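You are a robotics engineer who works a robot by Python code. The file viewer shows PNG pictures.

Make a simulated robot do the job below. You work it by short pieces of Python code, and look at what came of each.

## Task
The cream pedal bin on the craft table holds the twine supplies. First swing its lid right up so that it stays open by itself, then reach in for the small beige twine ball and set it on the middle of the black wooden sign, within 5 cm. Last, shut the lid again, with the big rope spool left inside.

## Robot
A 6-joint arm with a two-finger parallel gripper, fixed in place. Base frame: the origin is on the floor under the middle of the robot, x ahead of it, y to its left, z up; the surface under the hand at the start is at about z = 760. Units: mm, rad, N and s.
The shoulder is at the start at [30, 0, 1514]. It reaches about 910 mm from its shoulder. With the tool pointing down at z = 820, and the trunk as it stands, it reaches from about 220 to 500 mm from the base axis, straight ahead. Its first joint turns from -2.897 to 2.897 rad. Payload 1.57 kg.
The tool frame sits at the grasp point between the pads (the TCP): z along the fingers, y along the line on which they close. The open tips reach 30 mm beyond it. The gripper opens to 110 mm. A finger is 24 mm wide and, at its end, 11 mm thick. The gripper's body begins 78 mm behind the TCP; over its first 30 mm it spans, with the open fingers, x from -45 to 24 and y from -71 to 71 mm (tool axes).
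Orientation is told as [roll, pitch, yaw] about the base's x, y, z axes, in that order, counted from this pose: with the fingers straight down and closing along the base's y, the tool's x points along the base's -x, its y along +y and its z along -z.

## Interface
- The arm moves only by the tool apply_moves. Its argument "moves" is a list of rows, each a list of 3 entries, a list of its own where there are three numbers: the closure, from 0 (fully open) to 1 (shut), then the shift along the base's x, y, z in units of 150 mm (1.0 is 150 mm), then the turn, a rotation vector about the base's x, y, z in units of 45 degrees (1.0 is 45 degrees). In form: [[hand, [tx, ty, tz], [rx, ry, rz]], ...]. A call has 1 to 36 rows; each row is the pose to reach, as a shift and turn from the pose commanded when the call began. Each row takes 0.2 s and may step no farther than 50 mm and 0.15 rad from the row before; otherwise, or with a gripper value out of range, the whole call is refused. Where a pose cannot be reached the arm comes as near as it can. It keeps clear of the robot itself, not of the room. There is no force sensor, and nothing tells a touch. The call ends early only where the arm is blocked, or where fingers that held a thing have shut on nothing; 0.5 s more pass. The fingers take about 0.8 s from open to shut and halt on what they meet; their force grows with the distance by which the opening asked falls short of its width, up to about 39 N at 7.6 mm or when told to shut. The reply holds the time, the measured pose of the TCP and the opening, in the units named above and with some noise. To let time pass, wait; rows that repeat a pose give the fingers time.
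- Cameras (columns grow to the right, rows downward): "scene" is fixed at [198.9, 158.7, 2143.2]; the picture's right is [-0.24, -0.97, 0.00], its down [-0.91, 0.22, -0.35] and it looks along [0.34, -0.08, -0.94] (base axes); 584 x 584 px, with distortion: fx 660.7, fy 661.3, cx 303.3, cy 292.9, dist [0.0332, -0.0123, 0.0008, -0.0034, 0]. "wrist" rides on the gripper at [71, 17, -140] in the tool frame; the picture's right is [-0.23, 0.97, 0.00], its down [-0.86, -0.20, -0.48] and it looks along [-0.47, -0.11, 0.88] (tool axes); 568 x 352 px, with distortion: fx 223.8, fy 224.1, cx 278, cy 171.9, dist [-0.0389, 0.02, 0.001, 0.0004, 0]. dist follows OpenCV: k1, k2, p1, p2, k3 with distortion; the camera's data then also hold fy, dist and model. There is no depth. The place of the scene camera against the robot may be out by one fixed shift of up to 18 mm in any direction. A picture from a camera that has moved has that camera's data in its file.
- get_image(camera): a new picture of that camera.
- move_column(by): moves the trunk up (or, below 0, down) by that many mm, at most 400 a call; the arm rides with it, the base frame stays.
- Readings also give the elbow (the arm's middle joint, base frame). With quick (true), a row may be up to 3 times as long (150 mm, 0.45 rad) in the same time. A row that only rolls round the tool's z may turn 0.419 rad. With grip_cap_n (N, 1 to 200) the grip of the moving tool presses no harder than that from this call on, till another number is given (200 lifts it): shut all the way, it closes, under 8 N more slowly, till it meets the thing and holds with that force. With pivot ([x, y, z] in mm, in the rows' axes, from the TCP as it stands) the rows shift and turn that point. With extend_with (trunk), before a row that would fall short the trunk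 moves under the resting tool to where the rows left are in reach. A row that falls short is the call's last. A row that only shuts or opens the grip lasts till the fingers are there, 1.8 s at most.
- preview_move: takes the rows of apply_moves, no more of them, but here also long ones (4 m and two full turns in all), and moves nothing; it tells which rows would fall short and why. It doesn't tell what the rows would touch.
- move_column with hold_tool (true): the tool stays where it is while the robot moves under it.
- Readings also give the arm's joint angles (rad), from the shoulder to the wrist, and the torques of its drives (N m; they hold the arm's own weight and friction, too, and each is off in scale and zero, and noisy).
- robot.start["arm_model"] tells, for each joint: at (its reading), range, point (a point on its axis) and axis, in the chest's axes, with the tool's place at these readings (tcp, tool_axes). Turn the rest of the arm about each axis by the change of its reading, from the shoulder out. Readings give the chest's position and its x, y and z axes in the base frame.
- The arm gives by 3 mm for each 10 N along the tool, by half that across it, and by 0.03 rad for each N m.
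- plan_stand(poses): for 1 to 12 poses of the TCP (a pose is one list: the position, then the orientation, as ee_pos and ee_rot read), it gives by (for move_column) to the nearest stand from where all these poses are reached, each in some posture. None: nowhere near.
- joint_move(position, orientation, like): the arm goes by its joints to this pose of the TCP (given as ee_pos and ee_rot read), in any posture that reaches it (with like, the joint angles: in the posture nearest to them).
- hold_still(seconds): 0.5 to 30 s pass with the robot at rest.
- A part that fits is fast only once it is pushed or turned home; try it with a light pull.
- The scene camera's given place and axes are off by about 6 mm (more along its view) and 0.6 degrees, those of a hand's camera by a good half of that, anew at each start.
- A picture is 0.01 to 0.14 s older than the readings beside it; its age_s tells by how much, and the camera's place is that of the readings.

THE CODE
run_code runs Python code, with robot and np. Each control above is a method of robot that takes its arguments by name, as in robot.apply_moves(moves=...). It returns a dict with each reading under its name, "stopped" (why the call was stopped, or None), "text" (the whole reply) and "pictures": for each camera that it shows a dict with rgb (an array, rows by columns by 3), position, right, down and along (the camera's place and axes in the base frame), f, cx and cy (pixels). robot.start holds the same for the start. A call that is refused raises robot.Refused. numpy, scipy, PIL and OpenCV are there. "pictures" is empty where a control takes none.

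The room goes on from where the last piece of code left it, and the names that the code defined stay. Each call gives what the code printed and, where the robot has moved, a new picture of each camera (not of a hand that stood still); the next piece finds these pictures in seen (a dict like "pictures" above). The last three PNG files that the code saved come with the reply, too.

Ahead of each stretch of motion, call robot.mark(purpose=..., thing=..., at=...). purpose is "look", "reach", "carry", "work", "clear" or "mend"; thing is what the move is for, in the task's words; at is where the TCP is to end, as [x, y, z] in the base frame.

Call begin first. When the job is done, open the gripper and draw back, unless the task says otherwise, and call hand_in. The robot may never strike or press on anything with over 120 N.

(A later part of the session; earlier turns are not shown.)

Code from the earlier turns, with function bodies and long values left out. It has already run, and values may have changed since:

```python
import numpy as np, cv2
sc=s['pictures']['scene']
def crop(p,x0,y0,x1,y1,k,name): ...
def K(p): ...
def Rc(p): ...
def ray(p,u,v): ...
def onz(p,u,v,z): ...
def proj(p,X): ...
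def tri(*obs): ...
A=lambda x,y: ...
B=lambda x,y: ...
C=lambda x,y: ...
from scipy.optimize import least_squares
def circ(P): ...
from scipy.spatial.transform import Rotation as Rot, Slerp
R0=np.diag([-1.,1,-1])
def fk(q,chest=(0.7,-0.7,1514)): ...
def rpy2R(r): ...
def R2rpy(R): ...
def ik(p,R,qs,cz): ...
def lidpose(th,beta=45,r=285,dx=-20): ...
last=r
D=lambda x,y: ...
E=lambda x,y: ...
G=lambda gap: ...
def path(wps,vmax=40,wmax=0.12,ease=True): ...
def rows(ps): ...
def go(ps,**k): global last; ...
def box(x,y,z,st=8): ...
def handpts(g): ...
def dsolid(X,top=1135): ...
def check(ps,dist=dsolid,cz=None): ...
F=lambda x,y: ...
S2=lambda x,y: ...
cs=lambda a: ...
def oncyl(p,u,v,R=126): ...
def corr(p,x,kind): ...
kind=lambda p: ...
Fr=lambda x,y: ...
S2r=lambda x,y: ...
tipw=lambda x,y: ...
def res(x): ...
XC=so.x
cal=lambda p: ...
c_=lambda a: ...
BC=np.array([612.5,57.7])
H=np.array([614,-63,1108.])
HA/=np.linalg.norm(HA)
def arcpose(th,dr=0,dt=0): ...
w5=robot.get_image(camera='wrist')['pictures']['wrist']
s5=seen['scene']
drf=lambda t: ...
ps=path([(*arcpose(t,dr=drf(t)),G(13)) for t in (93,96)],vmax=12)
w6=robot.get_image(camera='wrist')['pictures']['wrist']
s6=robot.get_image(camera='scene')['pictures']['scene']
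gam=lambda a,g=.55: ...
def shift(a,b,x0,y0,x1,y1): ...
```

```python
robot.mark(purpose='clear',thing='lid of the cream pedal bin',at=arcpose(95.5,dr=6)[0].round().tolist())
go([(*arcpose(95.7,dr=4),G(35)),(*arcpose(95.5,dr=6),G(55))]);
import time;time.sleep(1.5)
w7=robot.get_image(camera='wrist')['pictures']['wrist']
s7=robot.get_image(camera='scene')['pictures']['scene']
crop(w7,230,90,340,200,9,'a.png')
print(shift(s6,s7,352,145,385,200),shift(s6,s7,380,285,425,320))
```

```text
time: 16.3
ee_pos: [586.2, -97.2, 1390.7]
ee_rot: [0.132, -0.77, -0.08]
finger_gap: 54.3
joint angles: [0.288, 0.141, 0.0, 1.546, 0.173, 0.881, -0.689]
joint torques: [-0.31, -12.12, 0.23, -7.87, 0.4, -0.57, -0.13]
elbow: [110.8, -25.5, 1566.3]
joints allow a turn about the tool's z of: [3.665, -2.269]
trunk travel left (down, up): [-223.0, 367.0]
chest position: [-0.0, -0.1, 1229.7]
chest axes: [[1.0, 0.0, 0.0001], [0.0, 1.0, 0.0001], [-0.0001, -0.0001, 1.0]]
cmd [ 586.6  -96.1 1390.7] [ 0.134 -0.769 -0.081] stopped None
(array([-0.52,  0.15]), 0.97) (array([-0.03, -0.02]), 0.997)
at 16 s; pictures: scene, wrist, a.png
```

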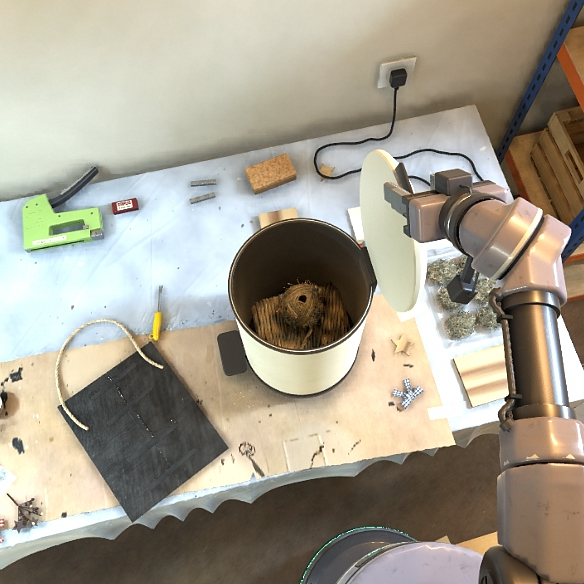

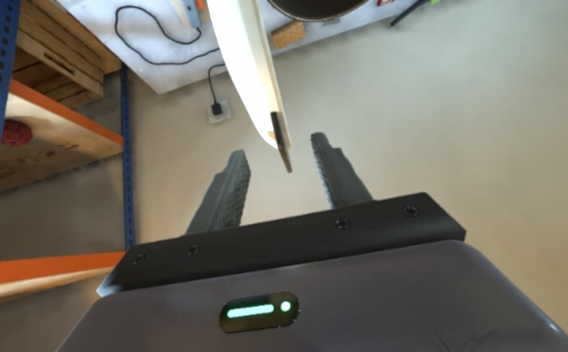

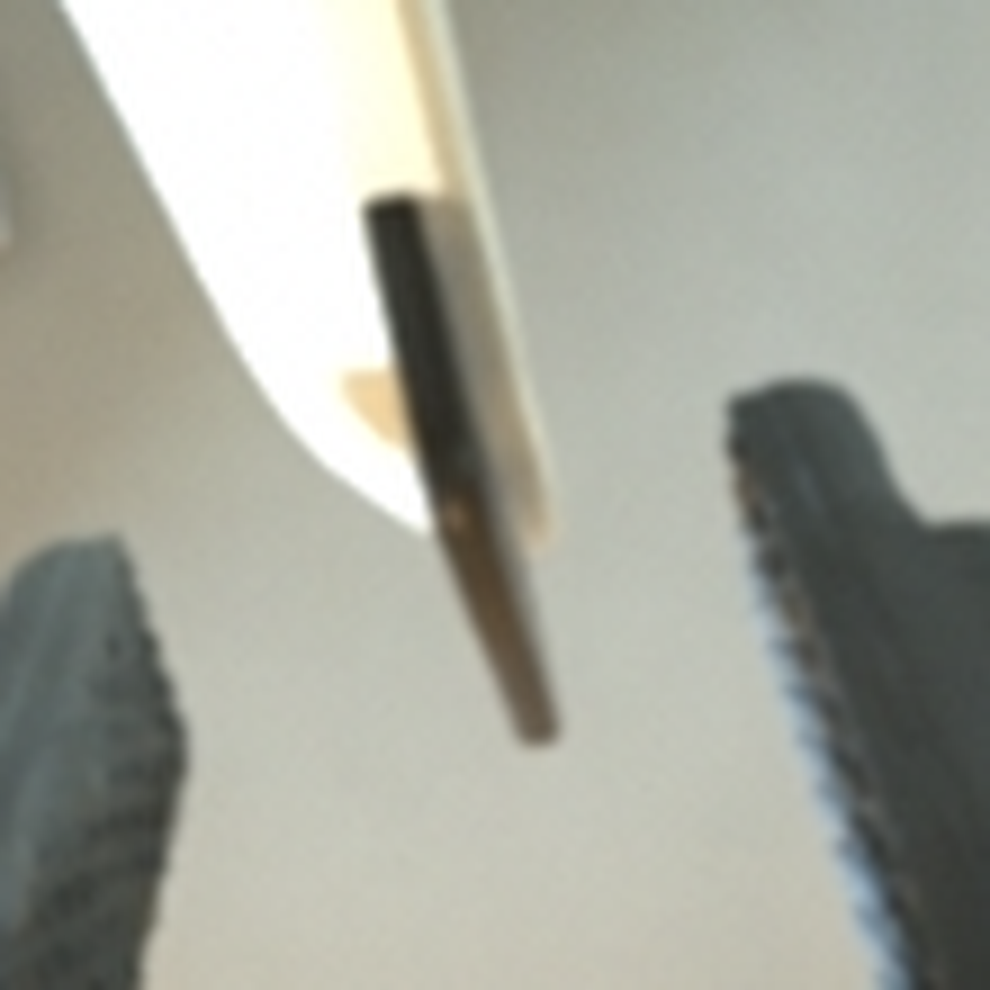

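```python
from scipy.spatial import cKDTree
ims=[robot.get_image(camera='scene')['pictures']['scene']['rgb'].astype(float) for i in range(5)]
s7m=np.mean(ims,0);crop(gam(s7m),245,265,360,360,9,'a.png')
Gs=lambda x,y:(cal(s6),215+x/5.5-.5,205+y/5.5-.5)
for z in (900,940,980):print(z,onz(*Gs(475,550),z),np.linalg.norm(onz(*Gs(353,560),z)-onz(*Gs(595,540),z)),'hole',onz(*Gs(481,514),z+35))
for z in (830,860):print('spool',onz(*Gs(203,550),z),onz(*Gs(660,440),z))
rimin=[Gs(97,430),Gs(140,245),Gs(290,122),Gs(480,88),Gs(650,125),Gs(780,230),Gs(857,480),Gs(790,645),Gs(660,755),Gs(480,793),Gs(300,752),Gs(160,635)]
print('inner rim',circ([onz(*a,1106) for a in rimin]))
# obstacle cloud: bin wall and the open lid
a=np.linspace(0,2*np.pi,200)
wall=np.array([[BC[0]+r*np.cos(t),BC[1]+r*np.sin(t),z] for t in a for z in np.arange(1106,760,-4) for r in (116,124)])
lid0=np.array([[BC[0]+r*np.cos(t),BC[1]+r*np.sin(t),z] for t in a for r in np.arange(125,0,-5) for z in (1107,1117+18*(1-(r/125)**4))])
lid0=np.r_[lid0,box((575,648),(180,204),(1111.5,1115.5),3)]
lidat=lambda th:(lid0-H)@Rot.from_rotvec(HA*np.radians(th)).as_matrix().T+H+[0,0,4*np.sin(np.radians(th))]
T=cKDTree(np.r_[wall,lidat(94.7)])
dopen=lambda X:T.query(X)[0].min()
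Ry=lambda d:Rot.from_euler('y',-d,degrees=True).as_matrix()@R0
ps=path([(np.array([574,-88,1418.]),Rot.from_euler('x',4,degrees=True).as_matrix()@Ry(43),G(58)),(np.array([570,-35,1428.]),Ry(37),G(62)),(np.array([585,35,1370.]),Ry(25),G(85)),(np.array([612,56,1260.]),Ry(9),0),(np.array([622,57,1160.]),R0,0)])
check(ps,dopen)
```

```text
900 [646.768  48.586 900.   ] 88.56312719570406 hole [647.011  46.347 935.   ]
940 [632.485  52.068 940.   ] 85.71510581620076 hole [632.307  50.005 975.   ]
980 [618.203  55.551 980.   ] 82.86708443669745 hole [ 617.603   53.662 1015.   ]
spool [696.444 144.151 830.   ] [699.111 -38.369 830.   ]
spool [685.168 144.442 860.   ] [687.775 -33.911 860.   ]
inner rim (array([613.1,  56.9, 118. ]), np.float64(3.5))
[ 580.  -94. 1404.] [ 0.28  0.12  1.52  0.12  0.93 -0.66] 0 {'fing': 25, 'body': 95, 'cam': 140, 'wrist': 167}
[ 571.  -78. 1425.] [ 0.23  0.1   1.46 -0.03  1.03 -0.57] 0 {'fing': 20, 'body': 117, 'cam': 161, 'wrist': 189}
[ 570.  -42. 1429.] [ 0.11  0.12  1.39 -0.22  1.14 -0.44] 0 {'fing': 20, 'body': 123, 'cam': 171, 'wrist': 195}
[ 573.   -8. 1418.] [ 0.01  0.17  1.33 -0.35  1.24 -0.36] 0 {'fing': 36, 'body': 115, 'cam': 175, 'wrist': 190}
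[ 579.   19. 1394.] [-0.05  0.24  1.28 -0.4   1.32 -0.32] 0 {'fing': 52, 'body': 99, 'cam': 172, 'wrist': 176}
[ 587.   38. 1364.] [-0.08  0.32  1.23 -0.43  1.38 -0.3 ] 0 {'fing': 61, 'body': 82, 'cam': 164, 'wrist': 156}
[ 596.   49. 1330.] [-0.1   0.42  1.17 -0.45  1.46 -0.31] 0 {'fing': 64, 'body': 71, 'cam': 154, 'wrist': 134}
[ 605.   54. 1295.] [-0.1   0.52  1.1  -0.47  1.53 -0.34] 0 {'fing': 61, 'body': 67, 'cam': 142, 'wrist': 115}
[ 612.   56. 1259.] [-0.1   0.62  1.04 -0.49  1.59 -0.37] 0 {'fing': 58, 'body': 65, 'cam': 133, 'wrist': 103}
[ 617.   57. 1223.] [-0.1   0.7   1.   -0.49  1.62 -0.38] 0 {'fing': 56, 'body': 63, 'cam': 129, 'wrist': 95}
[ 620.   57. 1191.] [-0.1   0.76  0.98 -0.49  1.62 -0.38] 0 {'fing': 54, 'body': 60, 'cam': 127, 'wrist': 92}
[ 621.   57. 1170.] [-0.1   0.8   0.97 -0.48  1.62 -0.38] 0 {'fing': 52, 'body': 58, 'cam': 125, 'wrist': 90}
[ 622.   57. 1160.] [-0.1   0.83  0.96 -0.48  1.62 -0.38] 0 {'fing': 51, 'body': 57, 'cam': 124, 'wrist': 89}
at 16 s; pictures: a.png
```

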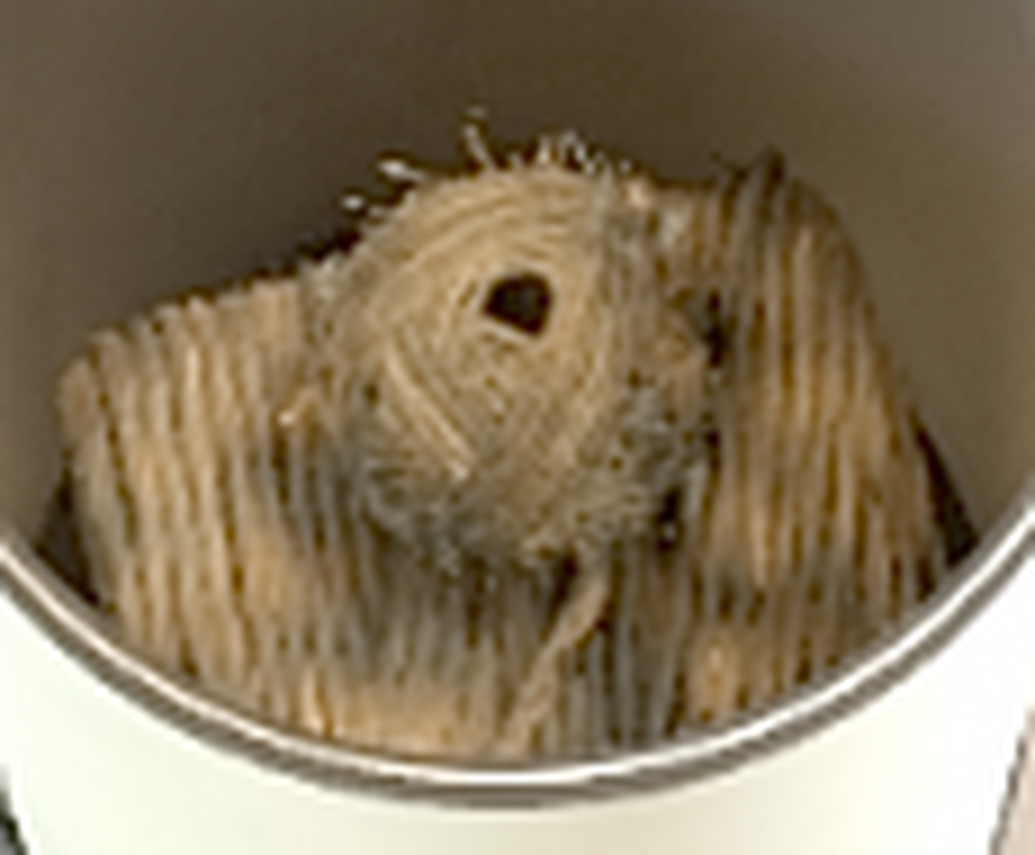

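```python
robot.mark(purpose='reach',thing='small beige twine ball',at=[615,56,990])
ps=path([(np.array([574,-88,1418.]),Rot.from_euler('x',4,degrees=True).as_matrix()@Ry(43),G(58)),(np.array([570,-35,1428.]),Ry(37),G(62)),(np.array([583,35,1370.]),Ry(25),G(85)),(np.array([607,56,1260.]),Ry(9),0),(np.array([615,57,1160.]),R0,0)])
go(ps);
w8=robot.get_image(camera='wrist')['pictures']['wrist']
crop(gam(w8['rgb'],.7),140,0,400,230,4.5,'a.png')
```

```text
time: 19.4
ee_pos: [614.5, 57.2, 1160.0]
ee_rot: [0.002, -0.003, -0.003]
finger_gap: 109.9
joint angles: [-0.096, 0.792, 0.0, 1.026, -0.464, 1.573, -0.365]
joint torques: [0.5, -20.56, 0.4, -7.13, 0.08, 0.03, -0.1]
elbow: [298.5, 24.0, 1443.3]
joints allow a turn about the tool's z of: [3.316, -2.618]
trunk travel left (down, up): [-223.0, 367.0]
chest position: [-0.1, 0.1, 1229.7]
chest axes: [[1.0, 0.0, 0.0002], [0.0, 1.0, -0.0001], [-0.0002, 0.0001, 1.0]]
cmd [ 615.   57. 1160.] [-0.  0. -0.] stopped None
at 19 s; pictures: scene, wrist, a.png
```

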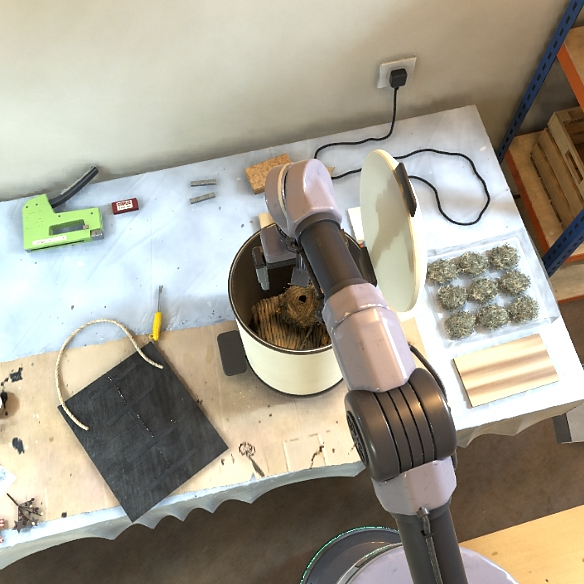

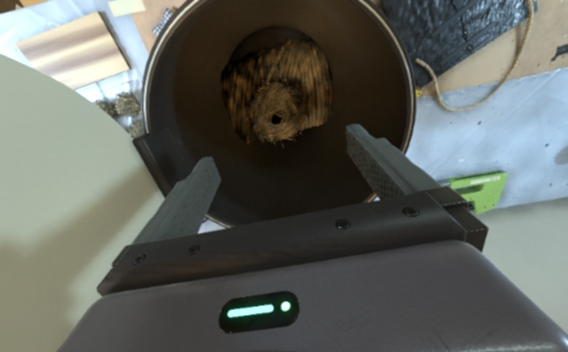

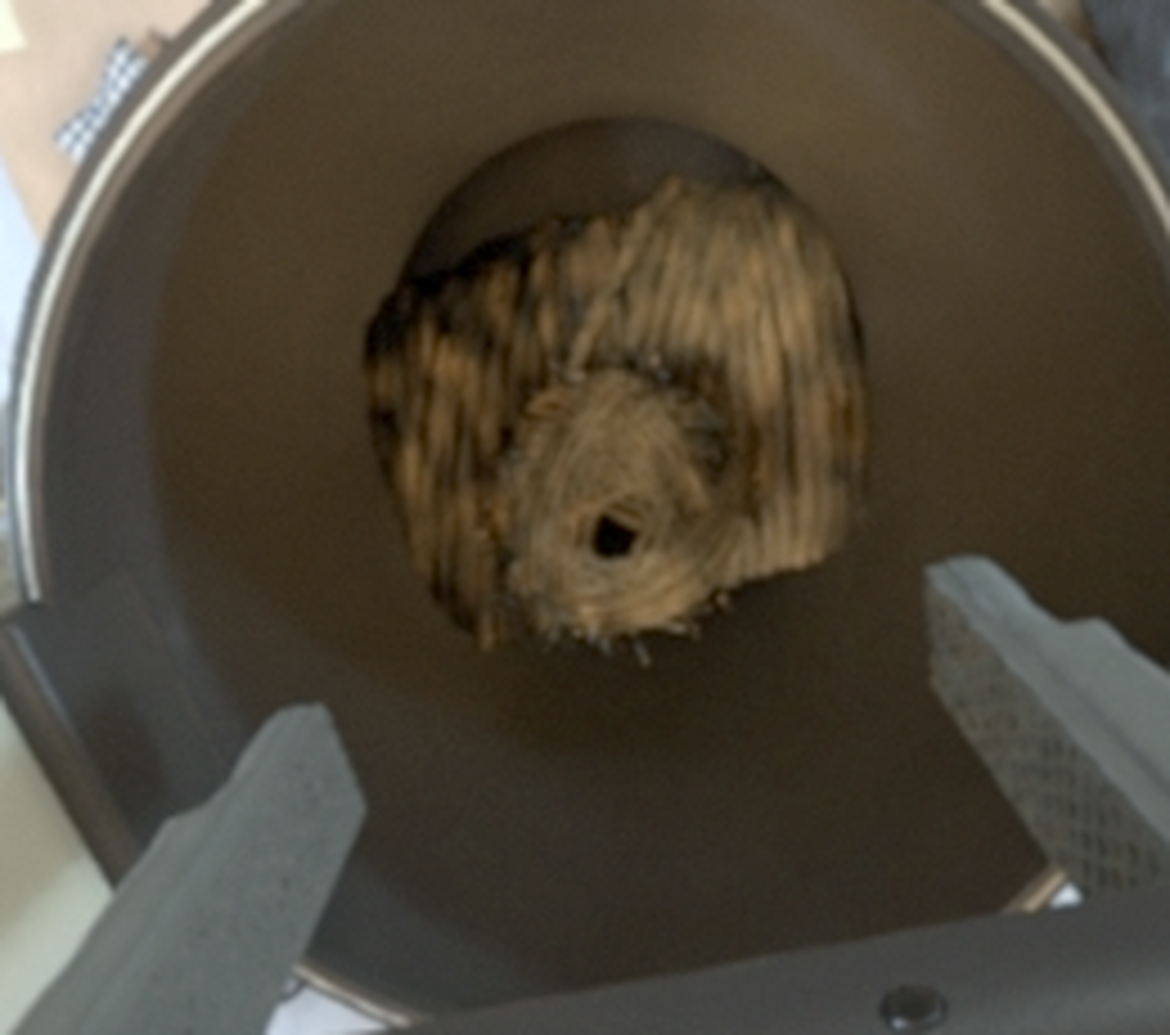

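```python
W8=lambda x,y:(cal(w8),140+x/4.5-.5,y/4.5-.5)
S7=lambda x,y:(cal(s7),245+x/9-.5,265+y/9-.5)
print('hole',tri(W8(612,537),S7(520,302)))
print('fibre',tri(W8(645,660),S7(472,125)))
print('centre',tri(W8(622,500),S7(510,358)))
print('spool corner',tri(W8(487,645),S7(765,155)),tri(W8(835,555),S7(65,360)))
for z in (940,960,980,1000):
    print(z,onz(*W8(622,500),z),np.linalg.norm(onz(*W8(500,525),z)-onz(*W8(745,470),z)),np.linalg.norm(onz(*W8(605,368),z)-onz(*W8(640,633),z)),onz(*S7(510,358),z),np.linalg.norm(onz(*S7(315,380),z)-onz(*S7(705,340),z)))
print('rim',circ([onz(*W8(*a),1106) for a in [(45,590),(45,350),(130,160),(300,0),(955,0),(1100,140),(1160,240),(1010,905),(400,1015),(310,965)]]))
for z in (770,790,810):print('floor',z,circ([onz(*W8(*a),z) for a in [(405,270),(450,195),(530,135),(620,117),(700,135),(780,185)]]))
crop(seen['scene'],230,140,400,340,5,'a.png')
```

```text
hole (array([ 616. ,   53.2, 1018.3]), [np.float64(0.2), np.float64(0.2)])
fibre (array([ 662. ,   52.4, 1001.6]), [np.float64(0.6), np.float64(0.6)])
centre (array([ 609.6,   57.3, 1005.1]), [np.float64(0.2), np.float64(0.2)])
spool corner (array([685.8, -21.4, 886.1]), [np.float64(0.5), np.float64(0.5)]) (array([706.5, 143.5, 806.5]), [np.float64(1.3), np.float64(1.3)])
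940 [625.003  53.894 940.   ] 89.02045152269083 95.04221024588604 [632.793  51.389 940.   ] 84.59515183493072
960 [620.28  54.99 960.  ] 84.06007548632401 89.74629122859305 [625.646  53.141 960.   ] 83.18974727564081
980 [615.558  56.086 980.   ] 79.0996994499572 84.45037221129994 [618.5    54.894 980.   ] 81.78434271635093
1000 [ 610.835   57.182 1000.   ] 74.1393234135904 79.15445319400693 [ 611.353   56.646 1000.   ] 80.378938157061
rim (array([611.1,  56.7, 116.1]), np.float64(1.1))
floor 770 (array([610.6,  56.2, 114.7]), np.float64(0.8))
floor 790 (array([607.9,  56.9, 110.4]), np.float64(0.7))
floor 810 (array([605.2,  57.5, 106. ]), np.float64(0.7))
at 19 s; pictures: a.png
```

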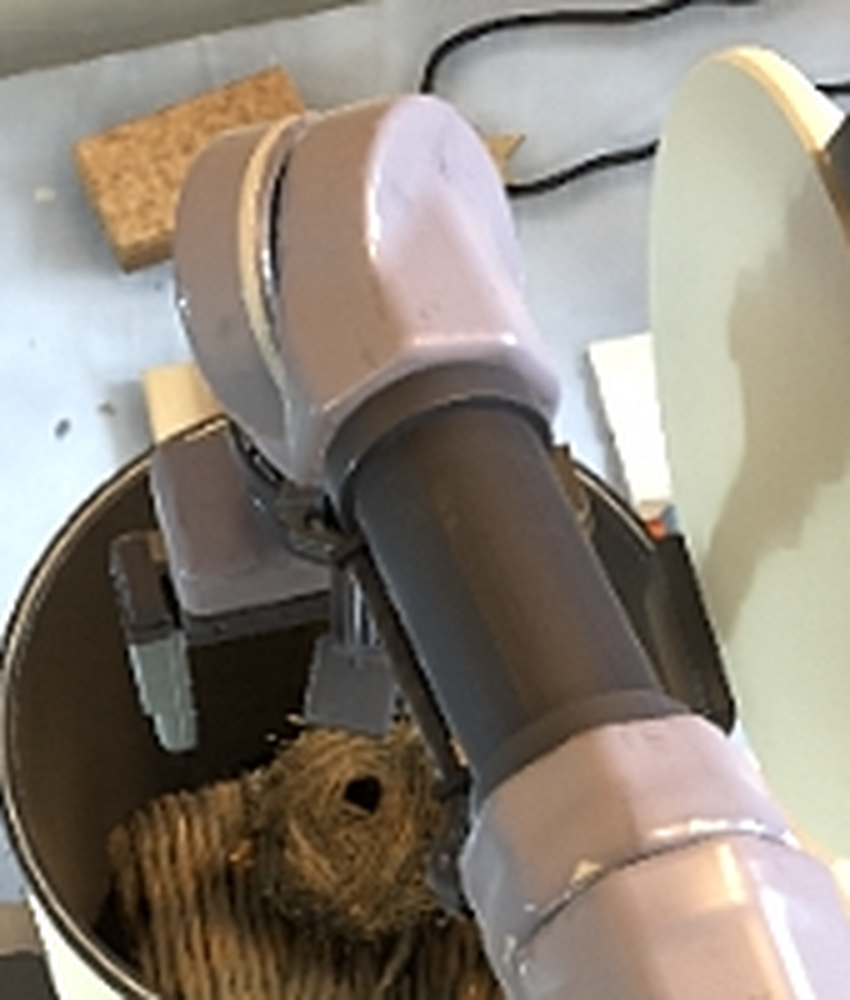

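```python
robot.mark(purpose='reach',thing='small beige twine ball',at=[618,55,985])
ps=path([(np.array([618,55,1040.]),R0,0)],vmax=32)
check(ps[-1:],dopen);go(ps);
w9=robot.get_image(camera='wrist')['pictures']['wrist']
w9m=np.mean([robot.get_image(camera='wrist')['pictures']['wrist']['rgb'].astype(float) for i in range(4)],0)
crop(gam(w9m,.7),170,10,390,220,5,'a.png')
```

```text
[ 618.   55. 1040.] [-0.09  0.93  1.16 -0.34  1.24 -0.25] 0 {'fing': 40, 'body': 29, 'cam': 57, 'wrist': 77}
time: 21.1
ee_pos: [617.4, 54.6, 1041.0]
ee_rot: [-0.001, 0.002, -0.003]
finger_gap: 109.9
joint angles: [-0.093, 0.927, 0.0, 1.157, -0.344, 1.246, -0.25]
joint torques: [-0.19, -21.57, 0.35, -6.5, 0.13, -0.07, -0.09]
elbow: [325.8, 26.6, 1405.5]
joints allow a turn about the tool's z of: [3.142, -2.618]
trunk travel left (down, up): [-223.0, 367.0]
chest position: [0.2, 0.0, 1229.7]
chest axes: [[1.0, 0.0, -0.0001], [0.0, 1.0, 0.0], [0.0001, 0.0, 1.0]]
cmd [ 618.   55. 1040.] [0. 0. 0.] stopped None
at 21 s; pictures: scene, wrist, a.png
```

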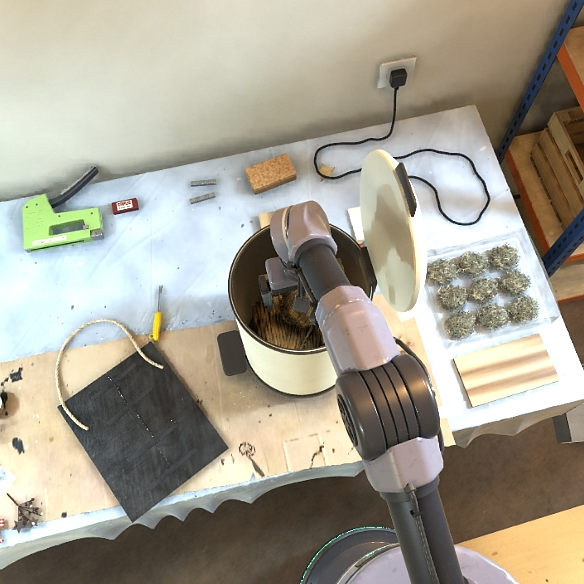

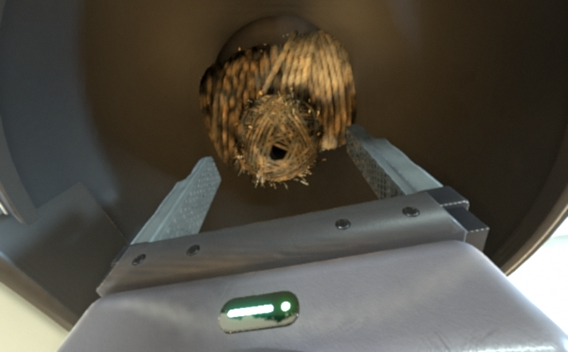

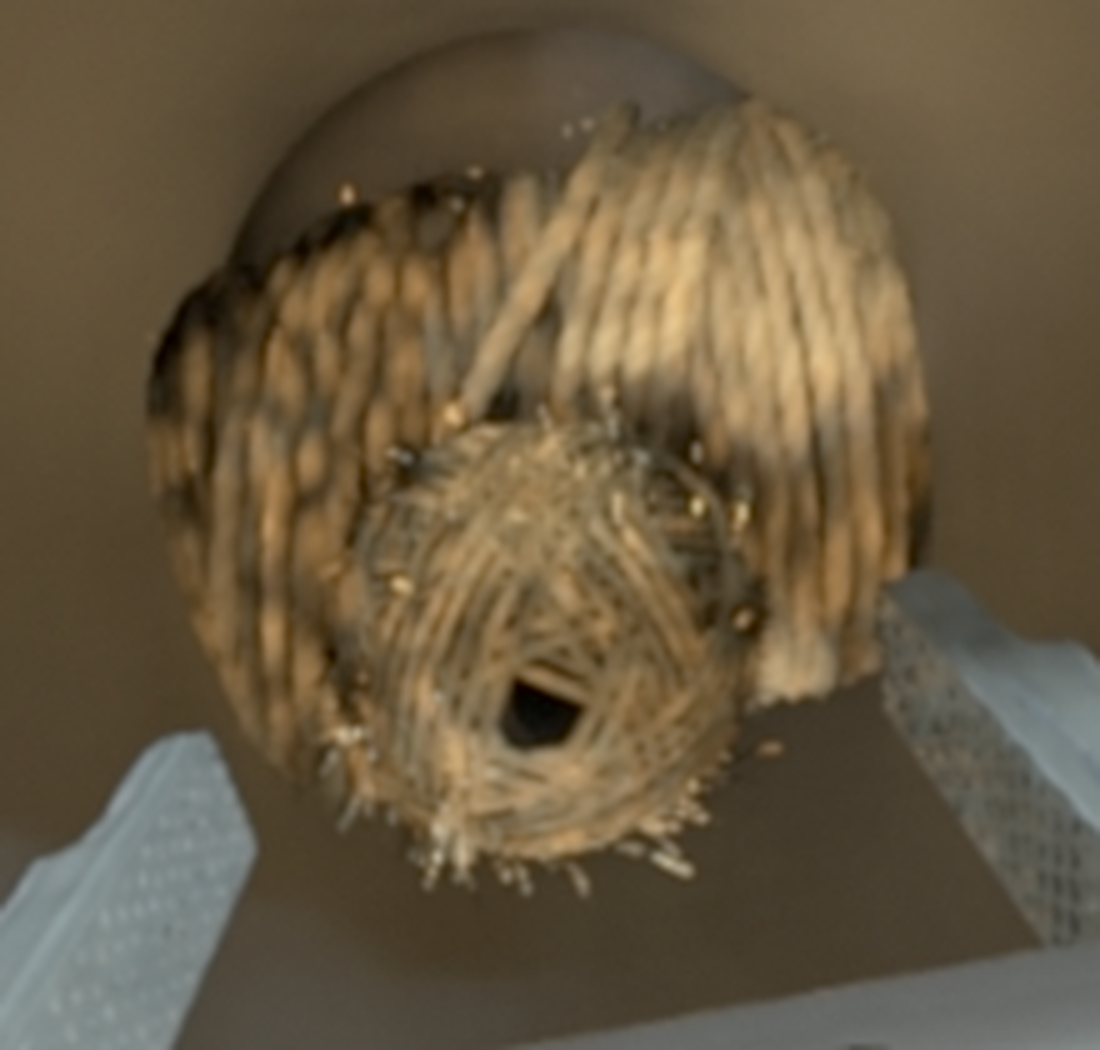

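```python
W9=lambda x,y:(cal(w9),170+x/5-.5,10+y/5-.5)
print('hole',tri(W8(612,537),W9(538,714)),tri(W8(612,537),W9(538,714),S7(520,302)))
print('fibre',tri(W8(645,660),W9(585,890)))
print('centre',tri(W8(622,500),W9(552,640)),tri(W8(622,500),W9(552,640),S7(510,358)))
print('strand',tri(W8(600,305),W9(520,305)),tri(W8(678,182),W9(628,108)))
o9=[W9(*a) for a in [(360,560),(400,480),(470,430),(560,423),(650,452),(720,510),(752,600),(742,720),(690,795),(610,843),(530,860),(440,835),(375,770),(355,670)]]
o8=[W8(*a) for a in [(605,368),(680,392),(735,450),(742,520),(705,595),(640,631),(570,628),(515,580),(500,510),(520,420)]]
o7=[S7(*a) for a in [(520,165),(420,190),(335,280),(320,400),(385,520),(520,552),(640,520),(700,420),(690,280),(620,195)]]
def sres(x):
    r=[]
    for a in o9+o8+o7:
        o,d=ray(*a);v=x[:3]-o;r.append(np.linalg.norm(v-d*(v@d))-x[3])
    return r
f=least_squares(sres,[618,55,975,40]);print(f.x,f.fun.round(1))
Y=XC[18:30].reshape(4,3);print('sign centre',Y.mean(0))
```

```text
hole (array([ 619.4,   52.7, 1005.8]), [np.float64(0.6), np.float64(0.6)]) (array([ 619.3,   52.7, 1007.4]), [np.float64(0.6), np.float64(0.8), np.float64(0.8)])
fibre (array([666.2,  51.7, 989.7]), [np.float64(0.0), np.float64(0.0)])
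centre (array([614.1,  56.8, 986.2]), [np.float64(0.4), np.float64(0.4)]) (array([611.4,  57.1, 997. ]), [np.float64(0.1), np.float64(1.3), np.float64(1.2)])
strand (array([561.7,  62.5, 934.4]), [np.float64(1.0), np.float64(1.0)]) (array([531.6,  95.4, 895.9]), [np.float64(1.0), np.float64(1.0)])
[619.465  54.518 973.24   40.856] [-2.1  0.3  1.5  0.5  0.2  0.9 -0.2  0.1 -0.2 -0.2  1.2  1.4  0.1 -3.9  1.7 -0.9 -0.3 -1.4 -1.6 -0.9  1.   0.3 -2.3  0.5  1.   0.3 -0.  -0.3  0.9
 -1.6  1.5  0.5  0.7  1.4]
sign centre [510.583 416.542 769.948]
at 21 s; pictures: none, as the robot has not moved
```

```python
pb=np.array([619,55,981.])
robot.mark(purpose='reach',thing='small beige twine ball',at=pb.tolist())
ps=path([(pb,R0,0)],vmax=25)+[(pb,R0,1.0)]
check(ps[-2:-1],dopen);go(ps,grip_cap_n=15);
w10=robot.get_image(camera='wrist')['pictures']['wrist']
crop(gam(w10['rgb'],.7),160,30,410,250,4.5,'a.png')
```

```text
[619.  55. 981.] [-0.09  1.02  1.17 -0.3   1.12 -0.21] 0 {'fing': 40, 'body': 26, 'cam': 19, 'wrist': 52}
time: 24.8
ee_pos: [619.0, 53.3, 980.9]
ee_rot: [0.002, 0.002, 0.004]
finger_gap: 75.7
joint angles: [-0.091, 1.025, 0.0, 1.164, -0.302, 1.119, -0.216]
joint torques: [-0.29, -22.7, 0.26, -6.58, 0.15, 0.08, -0.12]
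elbow: [340.7, 28.3, 1377.4]
joints allow a turn about the tool's z of: [3.142, -2.793]
trunk travel left (down, up): [-223.0, 367.0]
chest position: [0.1, 0.0, 1229.7]
chest axes: [[1.0, 0.0, 0.0], [0.0, 1.0, 0.0], [0.0, 0.0, 1.0]]
cmd [619.  55. 981.] [0. 0. 0.] stopped None
at 25 s; pictures: scene, wrist, a.png
```

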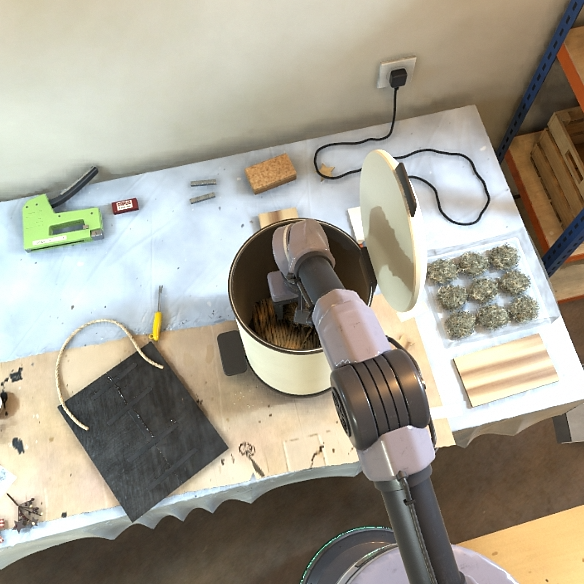

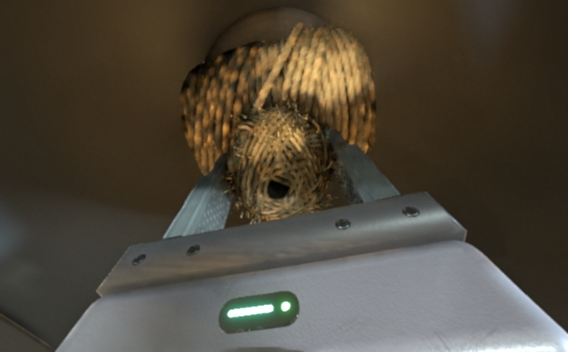

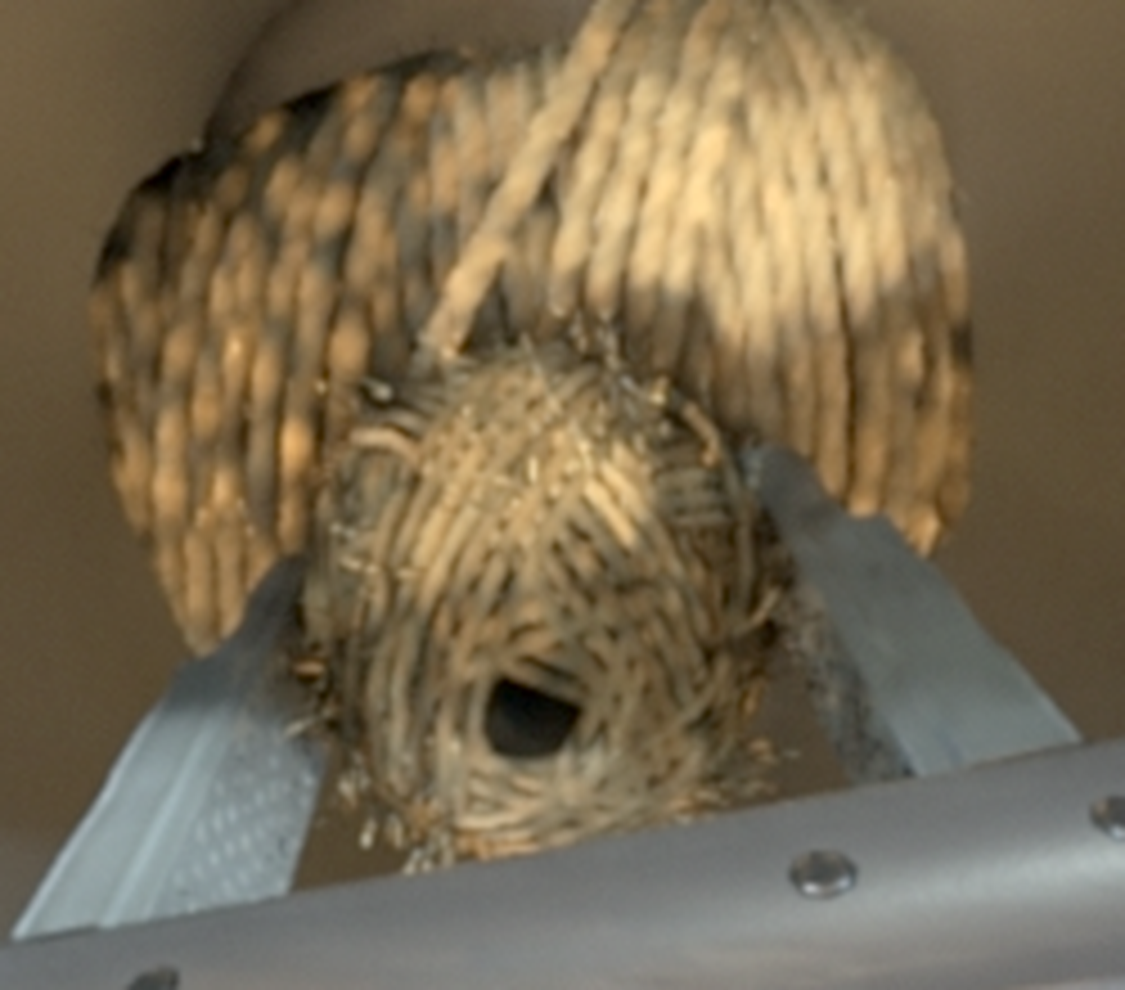

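```python
W10=lambda x,y:(cal(w10),160+x/4.5-.5,30+y/4.5-.5)
print('hole',tri(W8(612,537),W9(538,714),W10(530,716)))
im=gam(s7m,.6).copy();u=proj(cal(s7),[510.6,416.5,770])[0];print(u);im[int(round(u[1])),int(round(u[0]))]=(255,0,0)
crop(im,45,315,245,535,5,'a.png')
crop(gam(w8['rgb'],.7),370,0,568,130,6,'b.png')
Rz=lambda d:Rot.from_euler('z',d,degrees=True).as_matrix()@R0
for cz in (1230,1180,1130):
    for p in ([510,416,815],[505,411,815]):print(cz,p,ik(np.array(p,float),Rz(25),last['joint angles'],cz))
def carry(ps_):return path([(np.array([618,56,1080.]),R0,1),(np.array([613,68,1165.]),Rz(1),1),(np.array([592,160,1200.]),Rz(8),1),(np.array([553,290,1160.]),Rz(18),1),(np.array([520,385,1030.]),Rz(24),1),(np.array([ps_[0]+1,ps_[1]-3,915.]),Rz(25),1),(np.array(ps_),Rz(25),1)],vmax=42)
ps=carry([508,414,812.])
check(ps,dopen);print([int(T.query(p-[0,0,8])[0]-42) for p,_,_ in ps]);print(robot.preview_move(moves=rows(ps))['text'])
```

```text
hole (array([ 620.6,   52.3, 1002.1]), [np.float64(0.6), np.float64(0.7), np.float64(0.2)])
[142.354 426.521]
1230 [510, 416, 815] (array([-0.716,  1.6  ,  0.   ,  0.491, -0.342,  1.236, -0.062]), np.float64(4.0836633425021494e-13))
1230 [505, 411, 815] (array([-0.715,  1.543,  0.   ,  0.615, -0.315,  1.154, -0.036]), np.float64(3.6321912938105565e-12))
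1180 [510, 416, 815] (array([-0.716,  1.435,  0.   ,  0.679, -0.332,  1.208, -0.053]), np.float64(3.428766456638622e-13))
1180 [505, 411, 815] (array([-0.715,  1.396,  0.   ,  0.763, -0.314,  1.152, -0.035]), np.float64(6.860494258601747e-12))
1130 [510, 416, 815] (array([-0.716,  1.314,  0.   ,  0.77 , -0.344,  1.244, -0.065]), np.float64(9.489091822465297e-12))
1130 [505, 411, 815] (array([-0.715,  1.28 ,  0.   ,  0.843, -0.328,  1.195, -0.049]), np.float64(3.370887685261804e-13))
[619.  55. 998.] [-0.1   0.99  1.17 -0.31  1.15 -0.22] 0 {'fing': 90, 'body': 26, 'cam': 22, 'wrist': 62}
[ 619.   56. 1031.] [-0.1   0.94  1.16 -0.34  1.22 -0.24] 0 {'fing': 90, 'body': 27, 'cam': 48, 'wrist': 77}
[ 618.   56. 1072.] [-0.1   0.88  1.13 -0.37  1.33 -0.28] 0 {'fing': 91, 'body': 49, 'cam': 87, 'wrist': 81}
[ 617.   56. 1113.] [-0.1   0.84  1.09 -0.41  1.44 -0.32] 0 {'fing': 91, 'body': 52, 'cam': 119, 'wrist': 84}
[ 615.   62. 1154.] [-0.11  0.8   1.03 -0.46  1.56 -0.36] 0 {'fing': 96, 'body': 62, 'cam': 129, 'wrist': 94}
[ 608.   89. 1184.] [-0.15  0.78  0.98 -0.5   1.66 -0.39] 0 {'fing': 85, 'body': 91, 'cam': 154, 'wrist': 122}
[ 600.  127. 1197.] [-0.22  0.77  0.95 -0.52  1.7  -0.39] 0 {'fing': 69, 'body': 129, 'cam': 189, 'wrist': 159}
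[ 590.  167. 1200.] [-0.29  0.77  0.94 -0.53  1.72 -0.38] 0 {'fing': 64, 'body': 168, 'cam': 214, 'wrist': 197}
[ 579.  207. 1196.] [-0.36  0.78  0.93 -0.53  1.72 -0.37] 0 {'fing': 62, 'body': 168, 'cam': 212, 'wrist': 234}
[ 568.  245. 1185.] [-0.43  0.8   0.93 -0.52  1.69 -0.34] 0 {'fing': 75, 'body': 157, 'cam': 210, 'wrist': 230}
[ 556.  280. 1167.] [-0.49  0.83  0.93 -0.5   1.65 -0.31] 0 {'fing': 98, 'body': 143, 'cam': 206, 'wrist': 219}
[ 546.  311. 1142.] [-0.54  0.87  0.94 -0.47  1.59 -0.27] 0 {'fing': 126, 'body': 132, 'cam': 203, 'wrist': 207}
[ 537.  338. 1113.] [-0.59  0.92  0.94 -0.45  1.53 -0.23] 0 {'fing': 149, 'body': 126, 'cam': 202, 'wrist': 197}
[ 529.  361. 1079.] [-0.63  0.97  0.93 -0.42  1.46 -0.19] 0 {'fing': 173, 'body': 128, 'cam': 202, 'wrist': 188}
[ 522.  380. 1043.] [-0.66  1.04  0.92 -0.4   1.4  -0.15] 0 {'fing': 193, 'body': 137, 'cam': 207, 'wrist': 183}
[ 516.  394. 1005.] [-0.68  1.11  0.9  -0.38  1.33 -0.12] 0 {'fing': 208, 'body': 152, 'cam': 214, 'wrist': 183}
[512. 404. 965.] [-0.7   1.19  0.87 -0.35  1.27 -0.09] 0 {'fing': 218, 'body': 162, 'cam': 224, 'wrist': 187}
[509. 410. 924.] [-0.71  1.27  0.83 -0.34  1.22 -0.06] 0 {'fing': 225, 'body': 169, 'cam': 230, 'wrist': 194}
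[508. 413. 883.] [-0.71  1.37  0.76 -0.33  1.19 -0.05] 0 {'fing': 228, 'body': 172, 'cam': 234, 'wrist': 197}
[508. 414. 847.] [-0.72  1.47  0.67 -0.32  1.18 -0.04] 0 {'fing': 229, 'body': 173, 'cam': 235, 'wrist': 198}
[508. 414. 824.] [-0.72  1.54  0.59 -0.33  1.19 -0.05] 0 {'fing': 229, 'body': 173, 'cam': 235, 'wrist': 198}
[508. 414. 812.] [-0.72  1.58  0.53 -0.33  1.2  -0.05] 0 {'fing': 229, 'body': 173, 'cam': 235, 'wrist': 198}
[67, 67, 68, 68, 75, 67, 52, 44, 45, 56, 75, 98, 124, 148, 168, 183, 194, 201, 204, 205, 205, 205]
every row is in reach
at 25 s; pictures: scene, wrist, a.png, b.png
```

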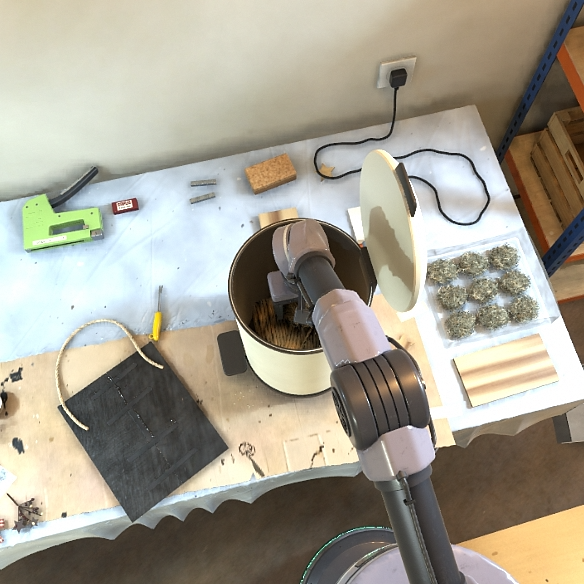

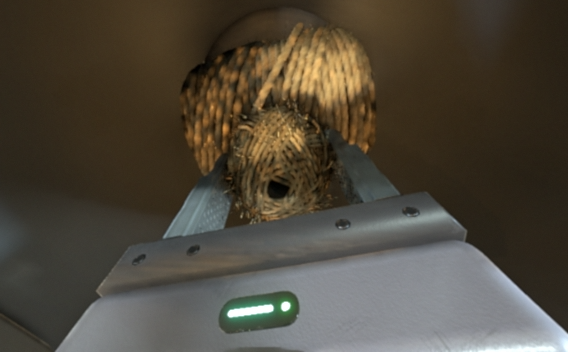

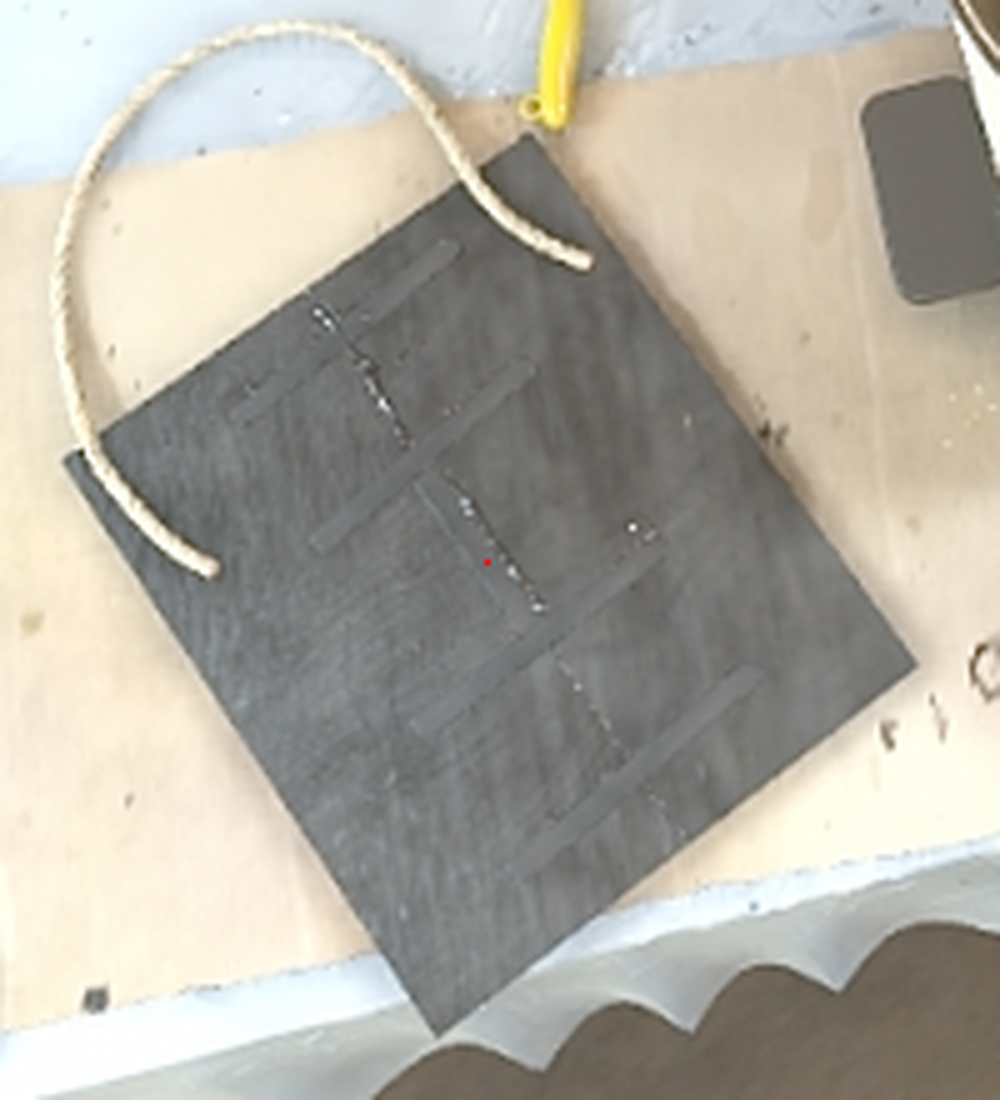

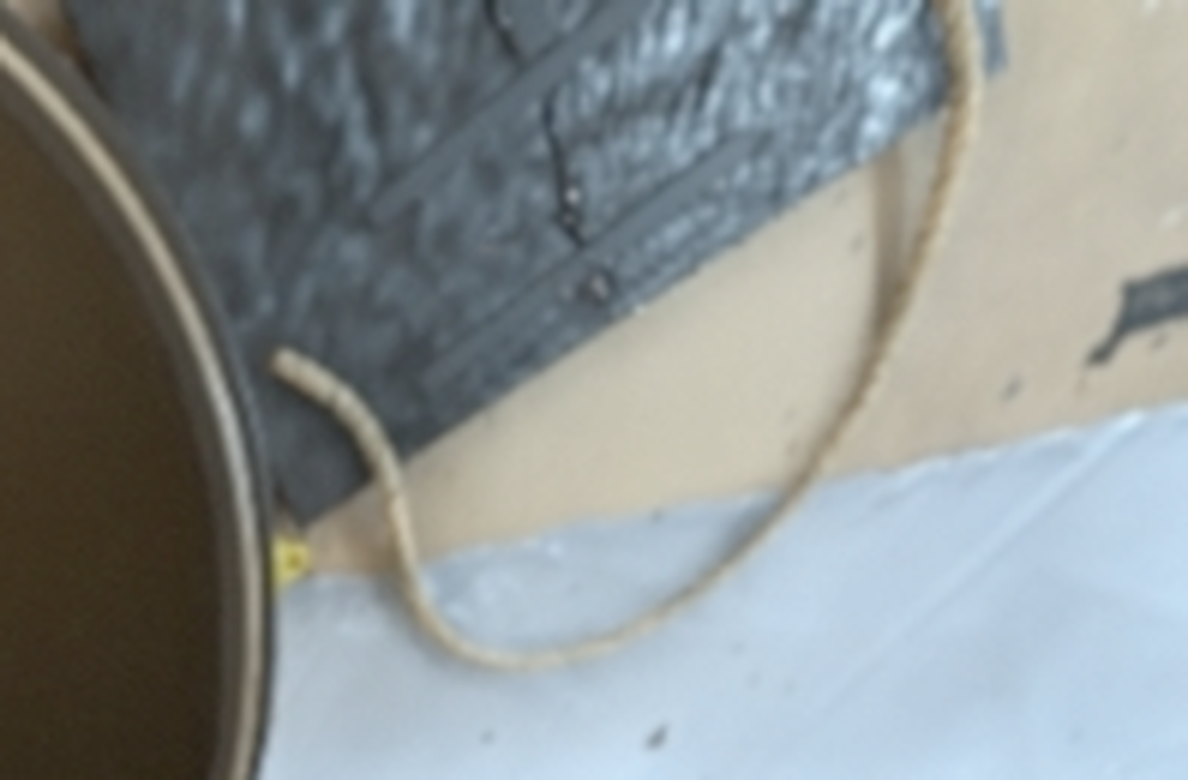

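```python
robot.mark(purpose='carry',thing='small beige twine ball',at=[509,415,816])
ps=carry([509,415,850.]);go(ps);
w11=robot.get_image(camera='wrist')['pictures']['wrist'];s11=robot.get_image(camera='scene')['pictures']['scene']
w11m=np.mean([robot.get_image(camera='wrist')['pictures']['wrist']['rgb'].astype(float) for i in range(3)],0)
crop(gam(w11m,.7),60,0,510,260,3.2,'a.png');crop(gam(s11['rgb'],.6),45,315,245,535,5,'b.png');crop(gam(s11['rgb']),245,265,360,360,9,'c.png')
```

```text
time: 29.5
ee_pos: [508.8, 414.2, 849.6]
ee_rot: [0.0, -0.003, 0.439]
finger_gap: 59.7
joint angles: [-0.714, 1.463, 0.0, 0.67, -0.325, 1.182, -0.049]
joint torques: [0.15, -24.26, 0.3, -7.08, 0.05, -0.07, -0.11]
elbow: [290.8, 224.1, 1230.1]
joints allow a turn about the tool's z of: [2.967, -2.967]
trunk travel left (down, up): [-223.0, 367.0]
chest position: [-0.0, -0.1, 1229.7]
chest axes: [[1.0, 0.0, 0.0001], [0.0, 1.0, 0.0001], [-0.0001, -0.0001, 1.0]]
cmd [509. 415. 850.] [0.    0.    0.436] stopped None
at 29 s; pictures: scene, wrist, a.png, b.png, c.png
```

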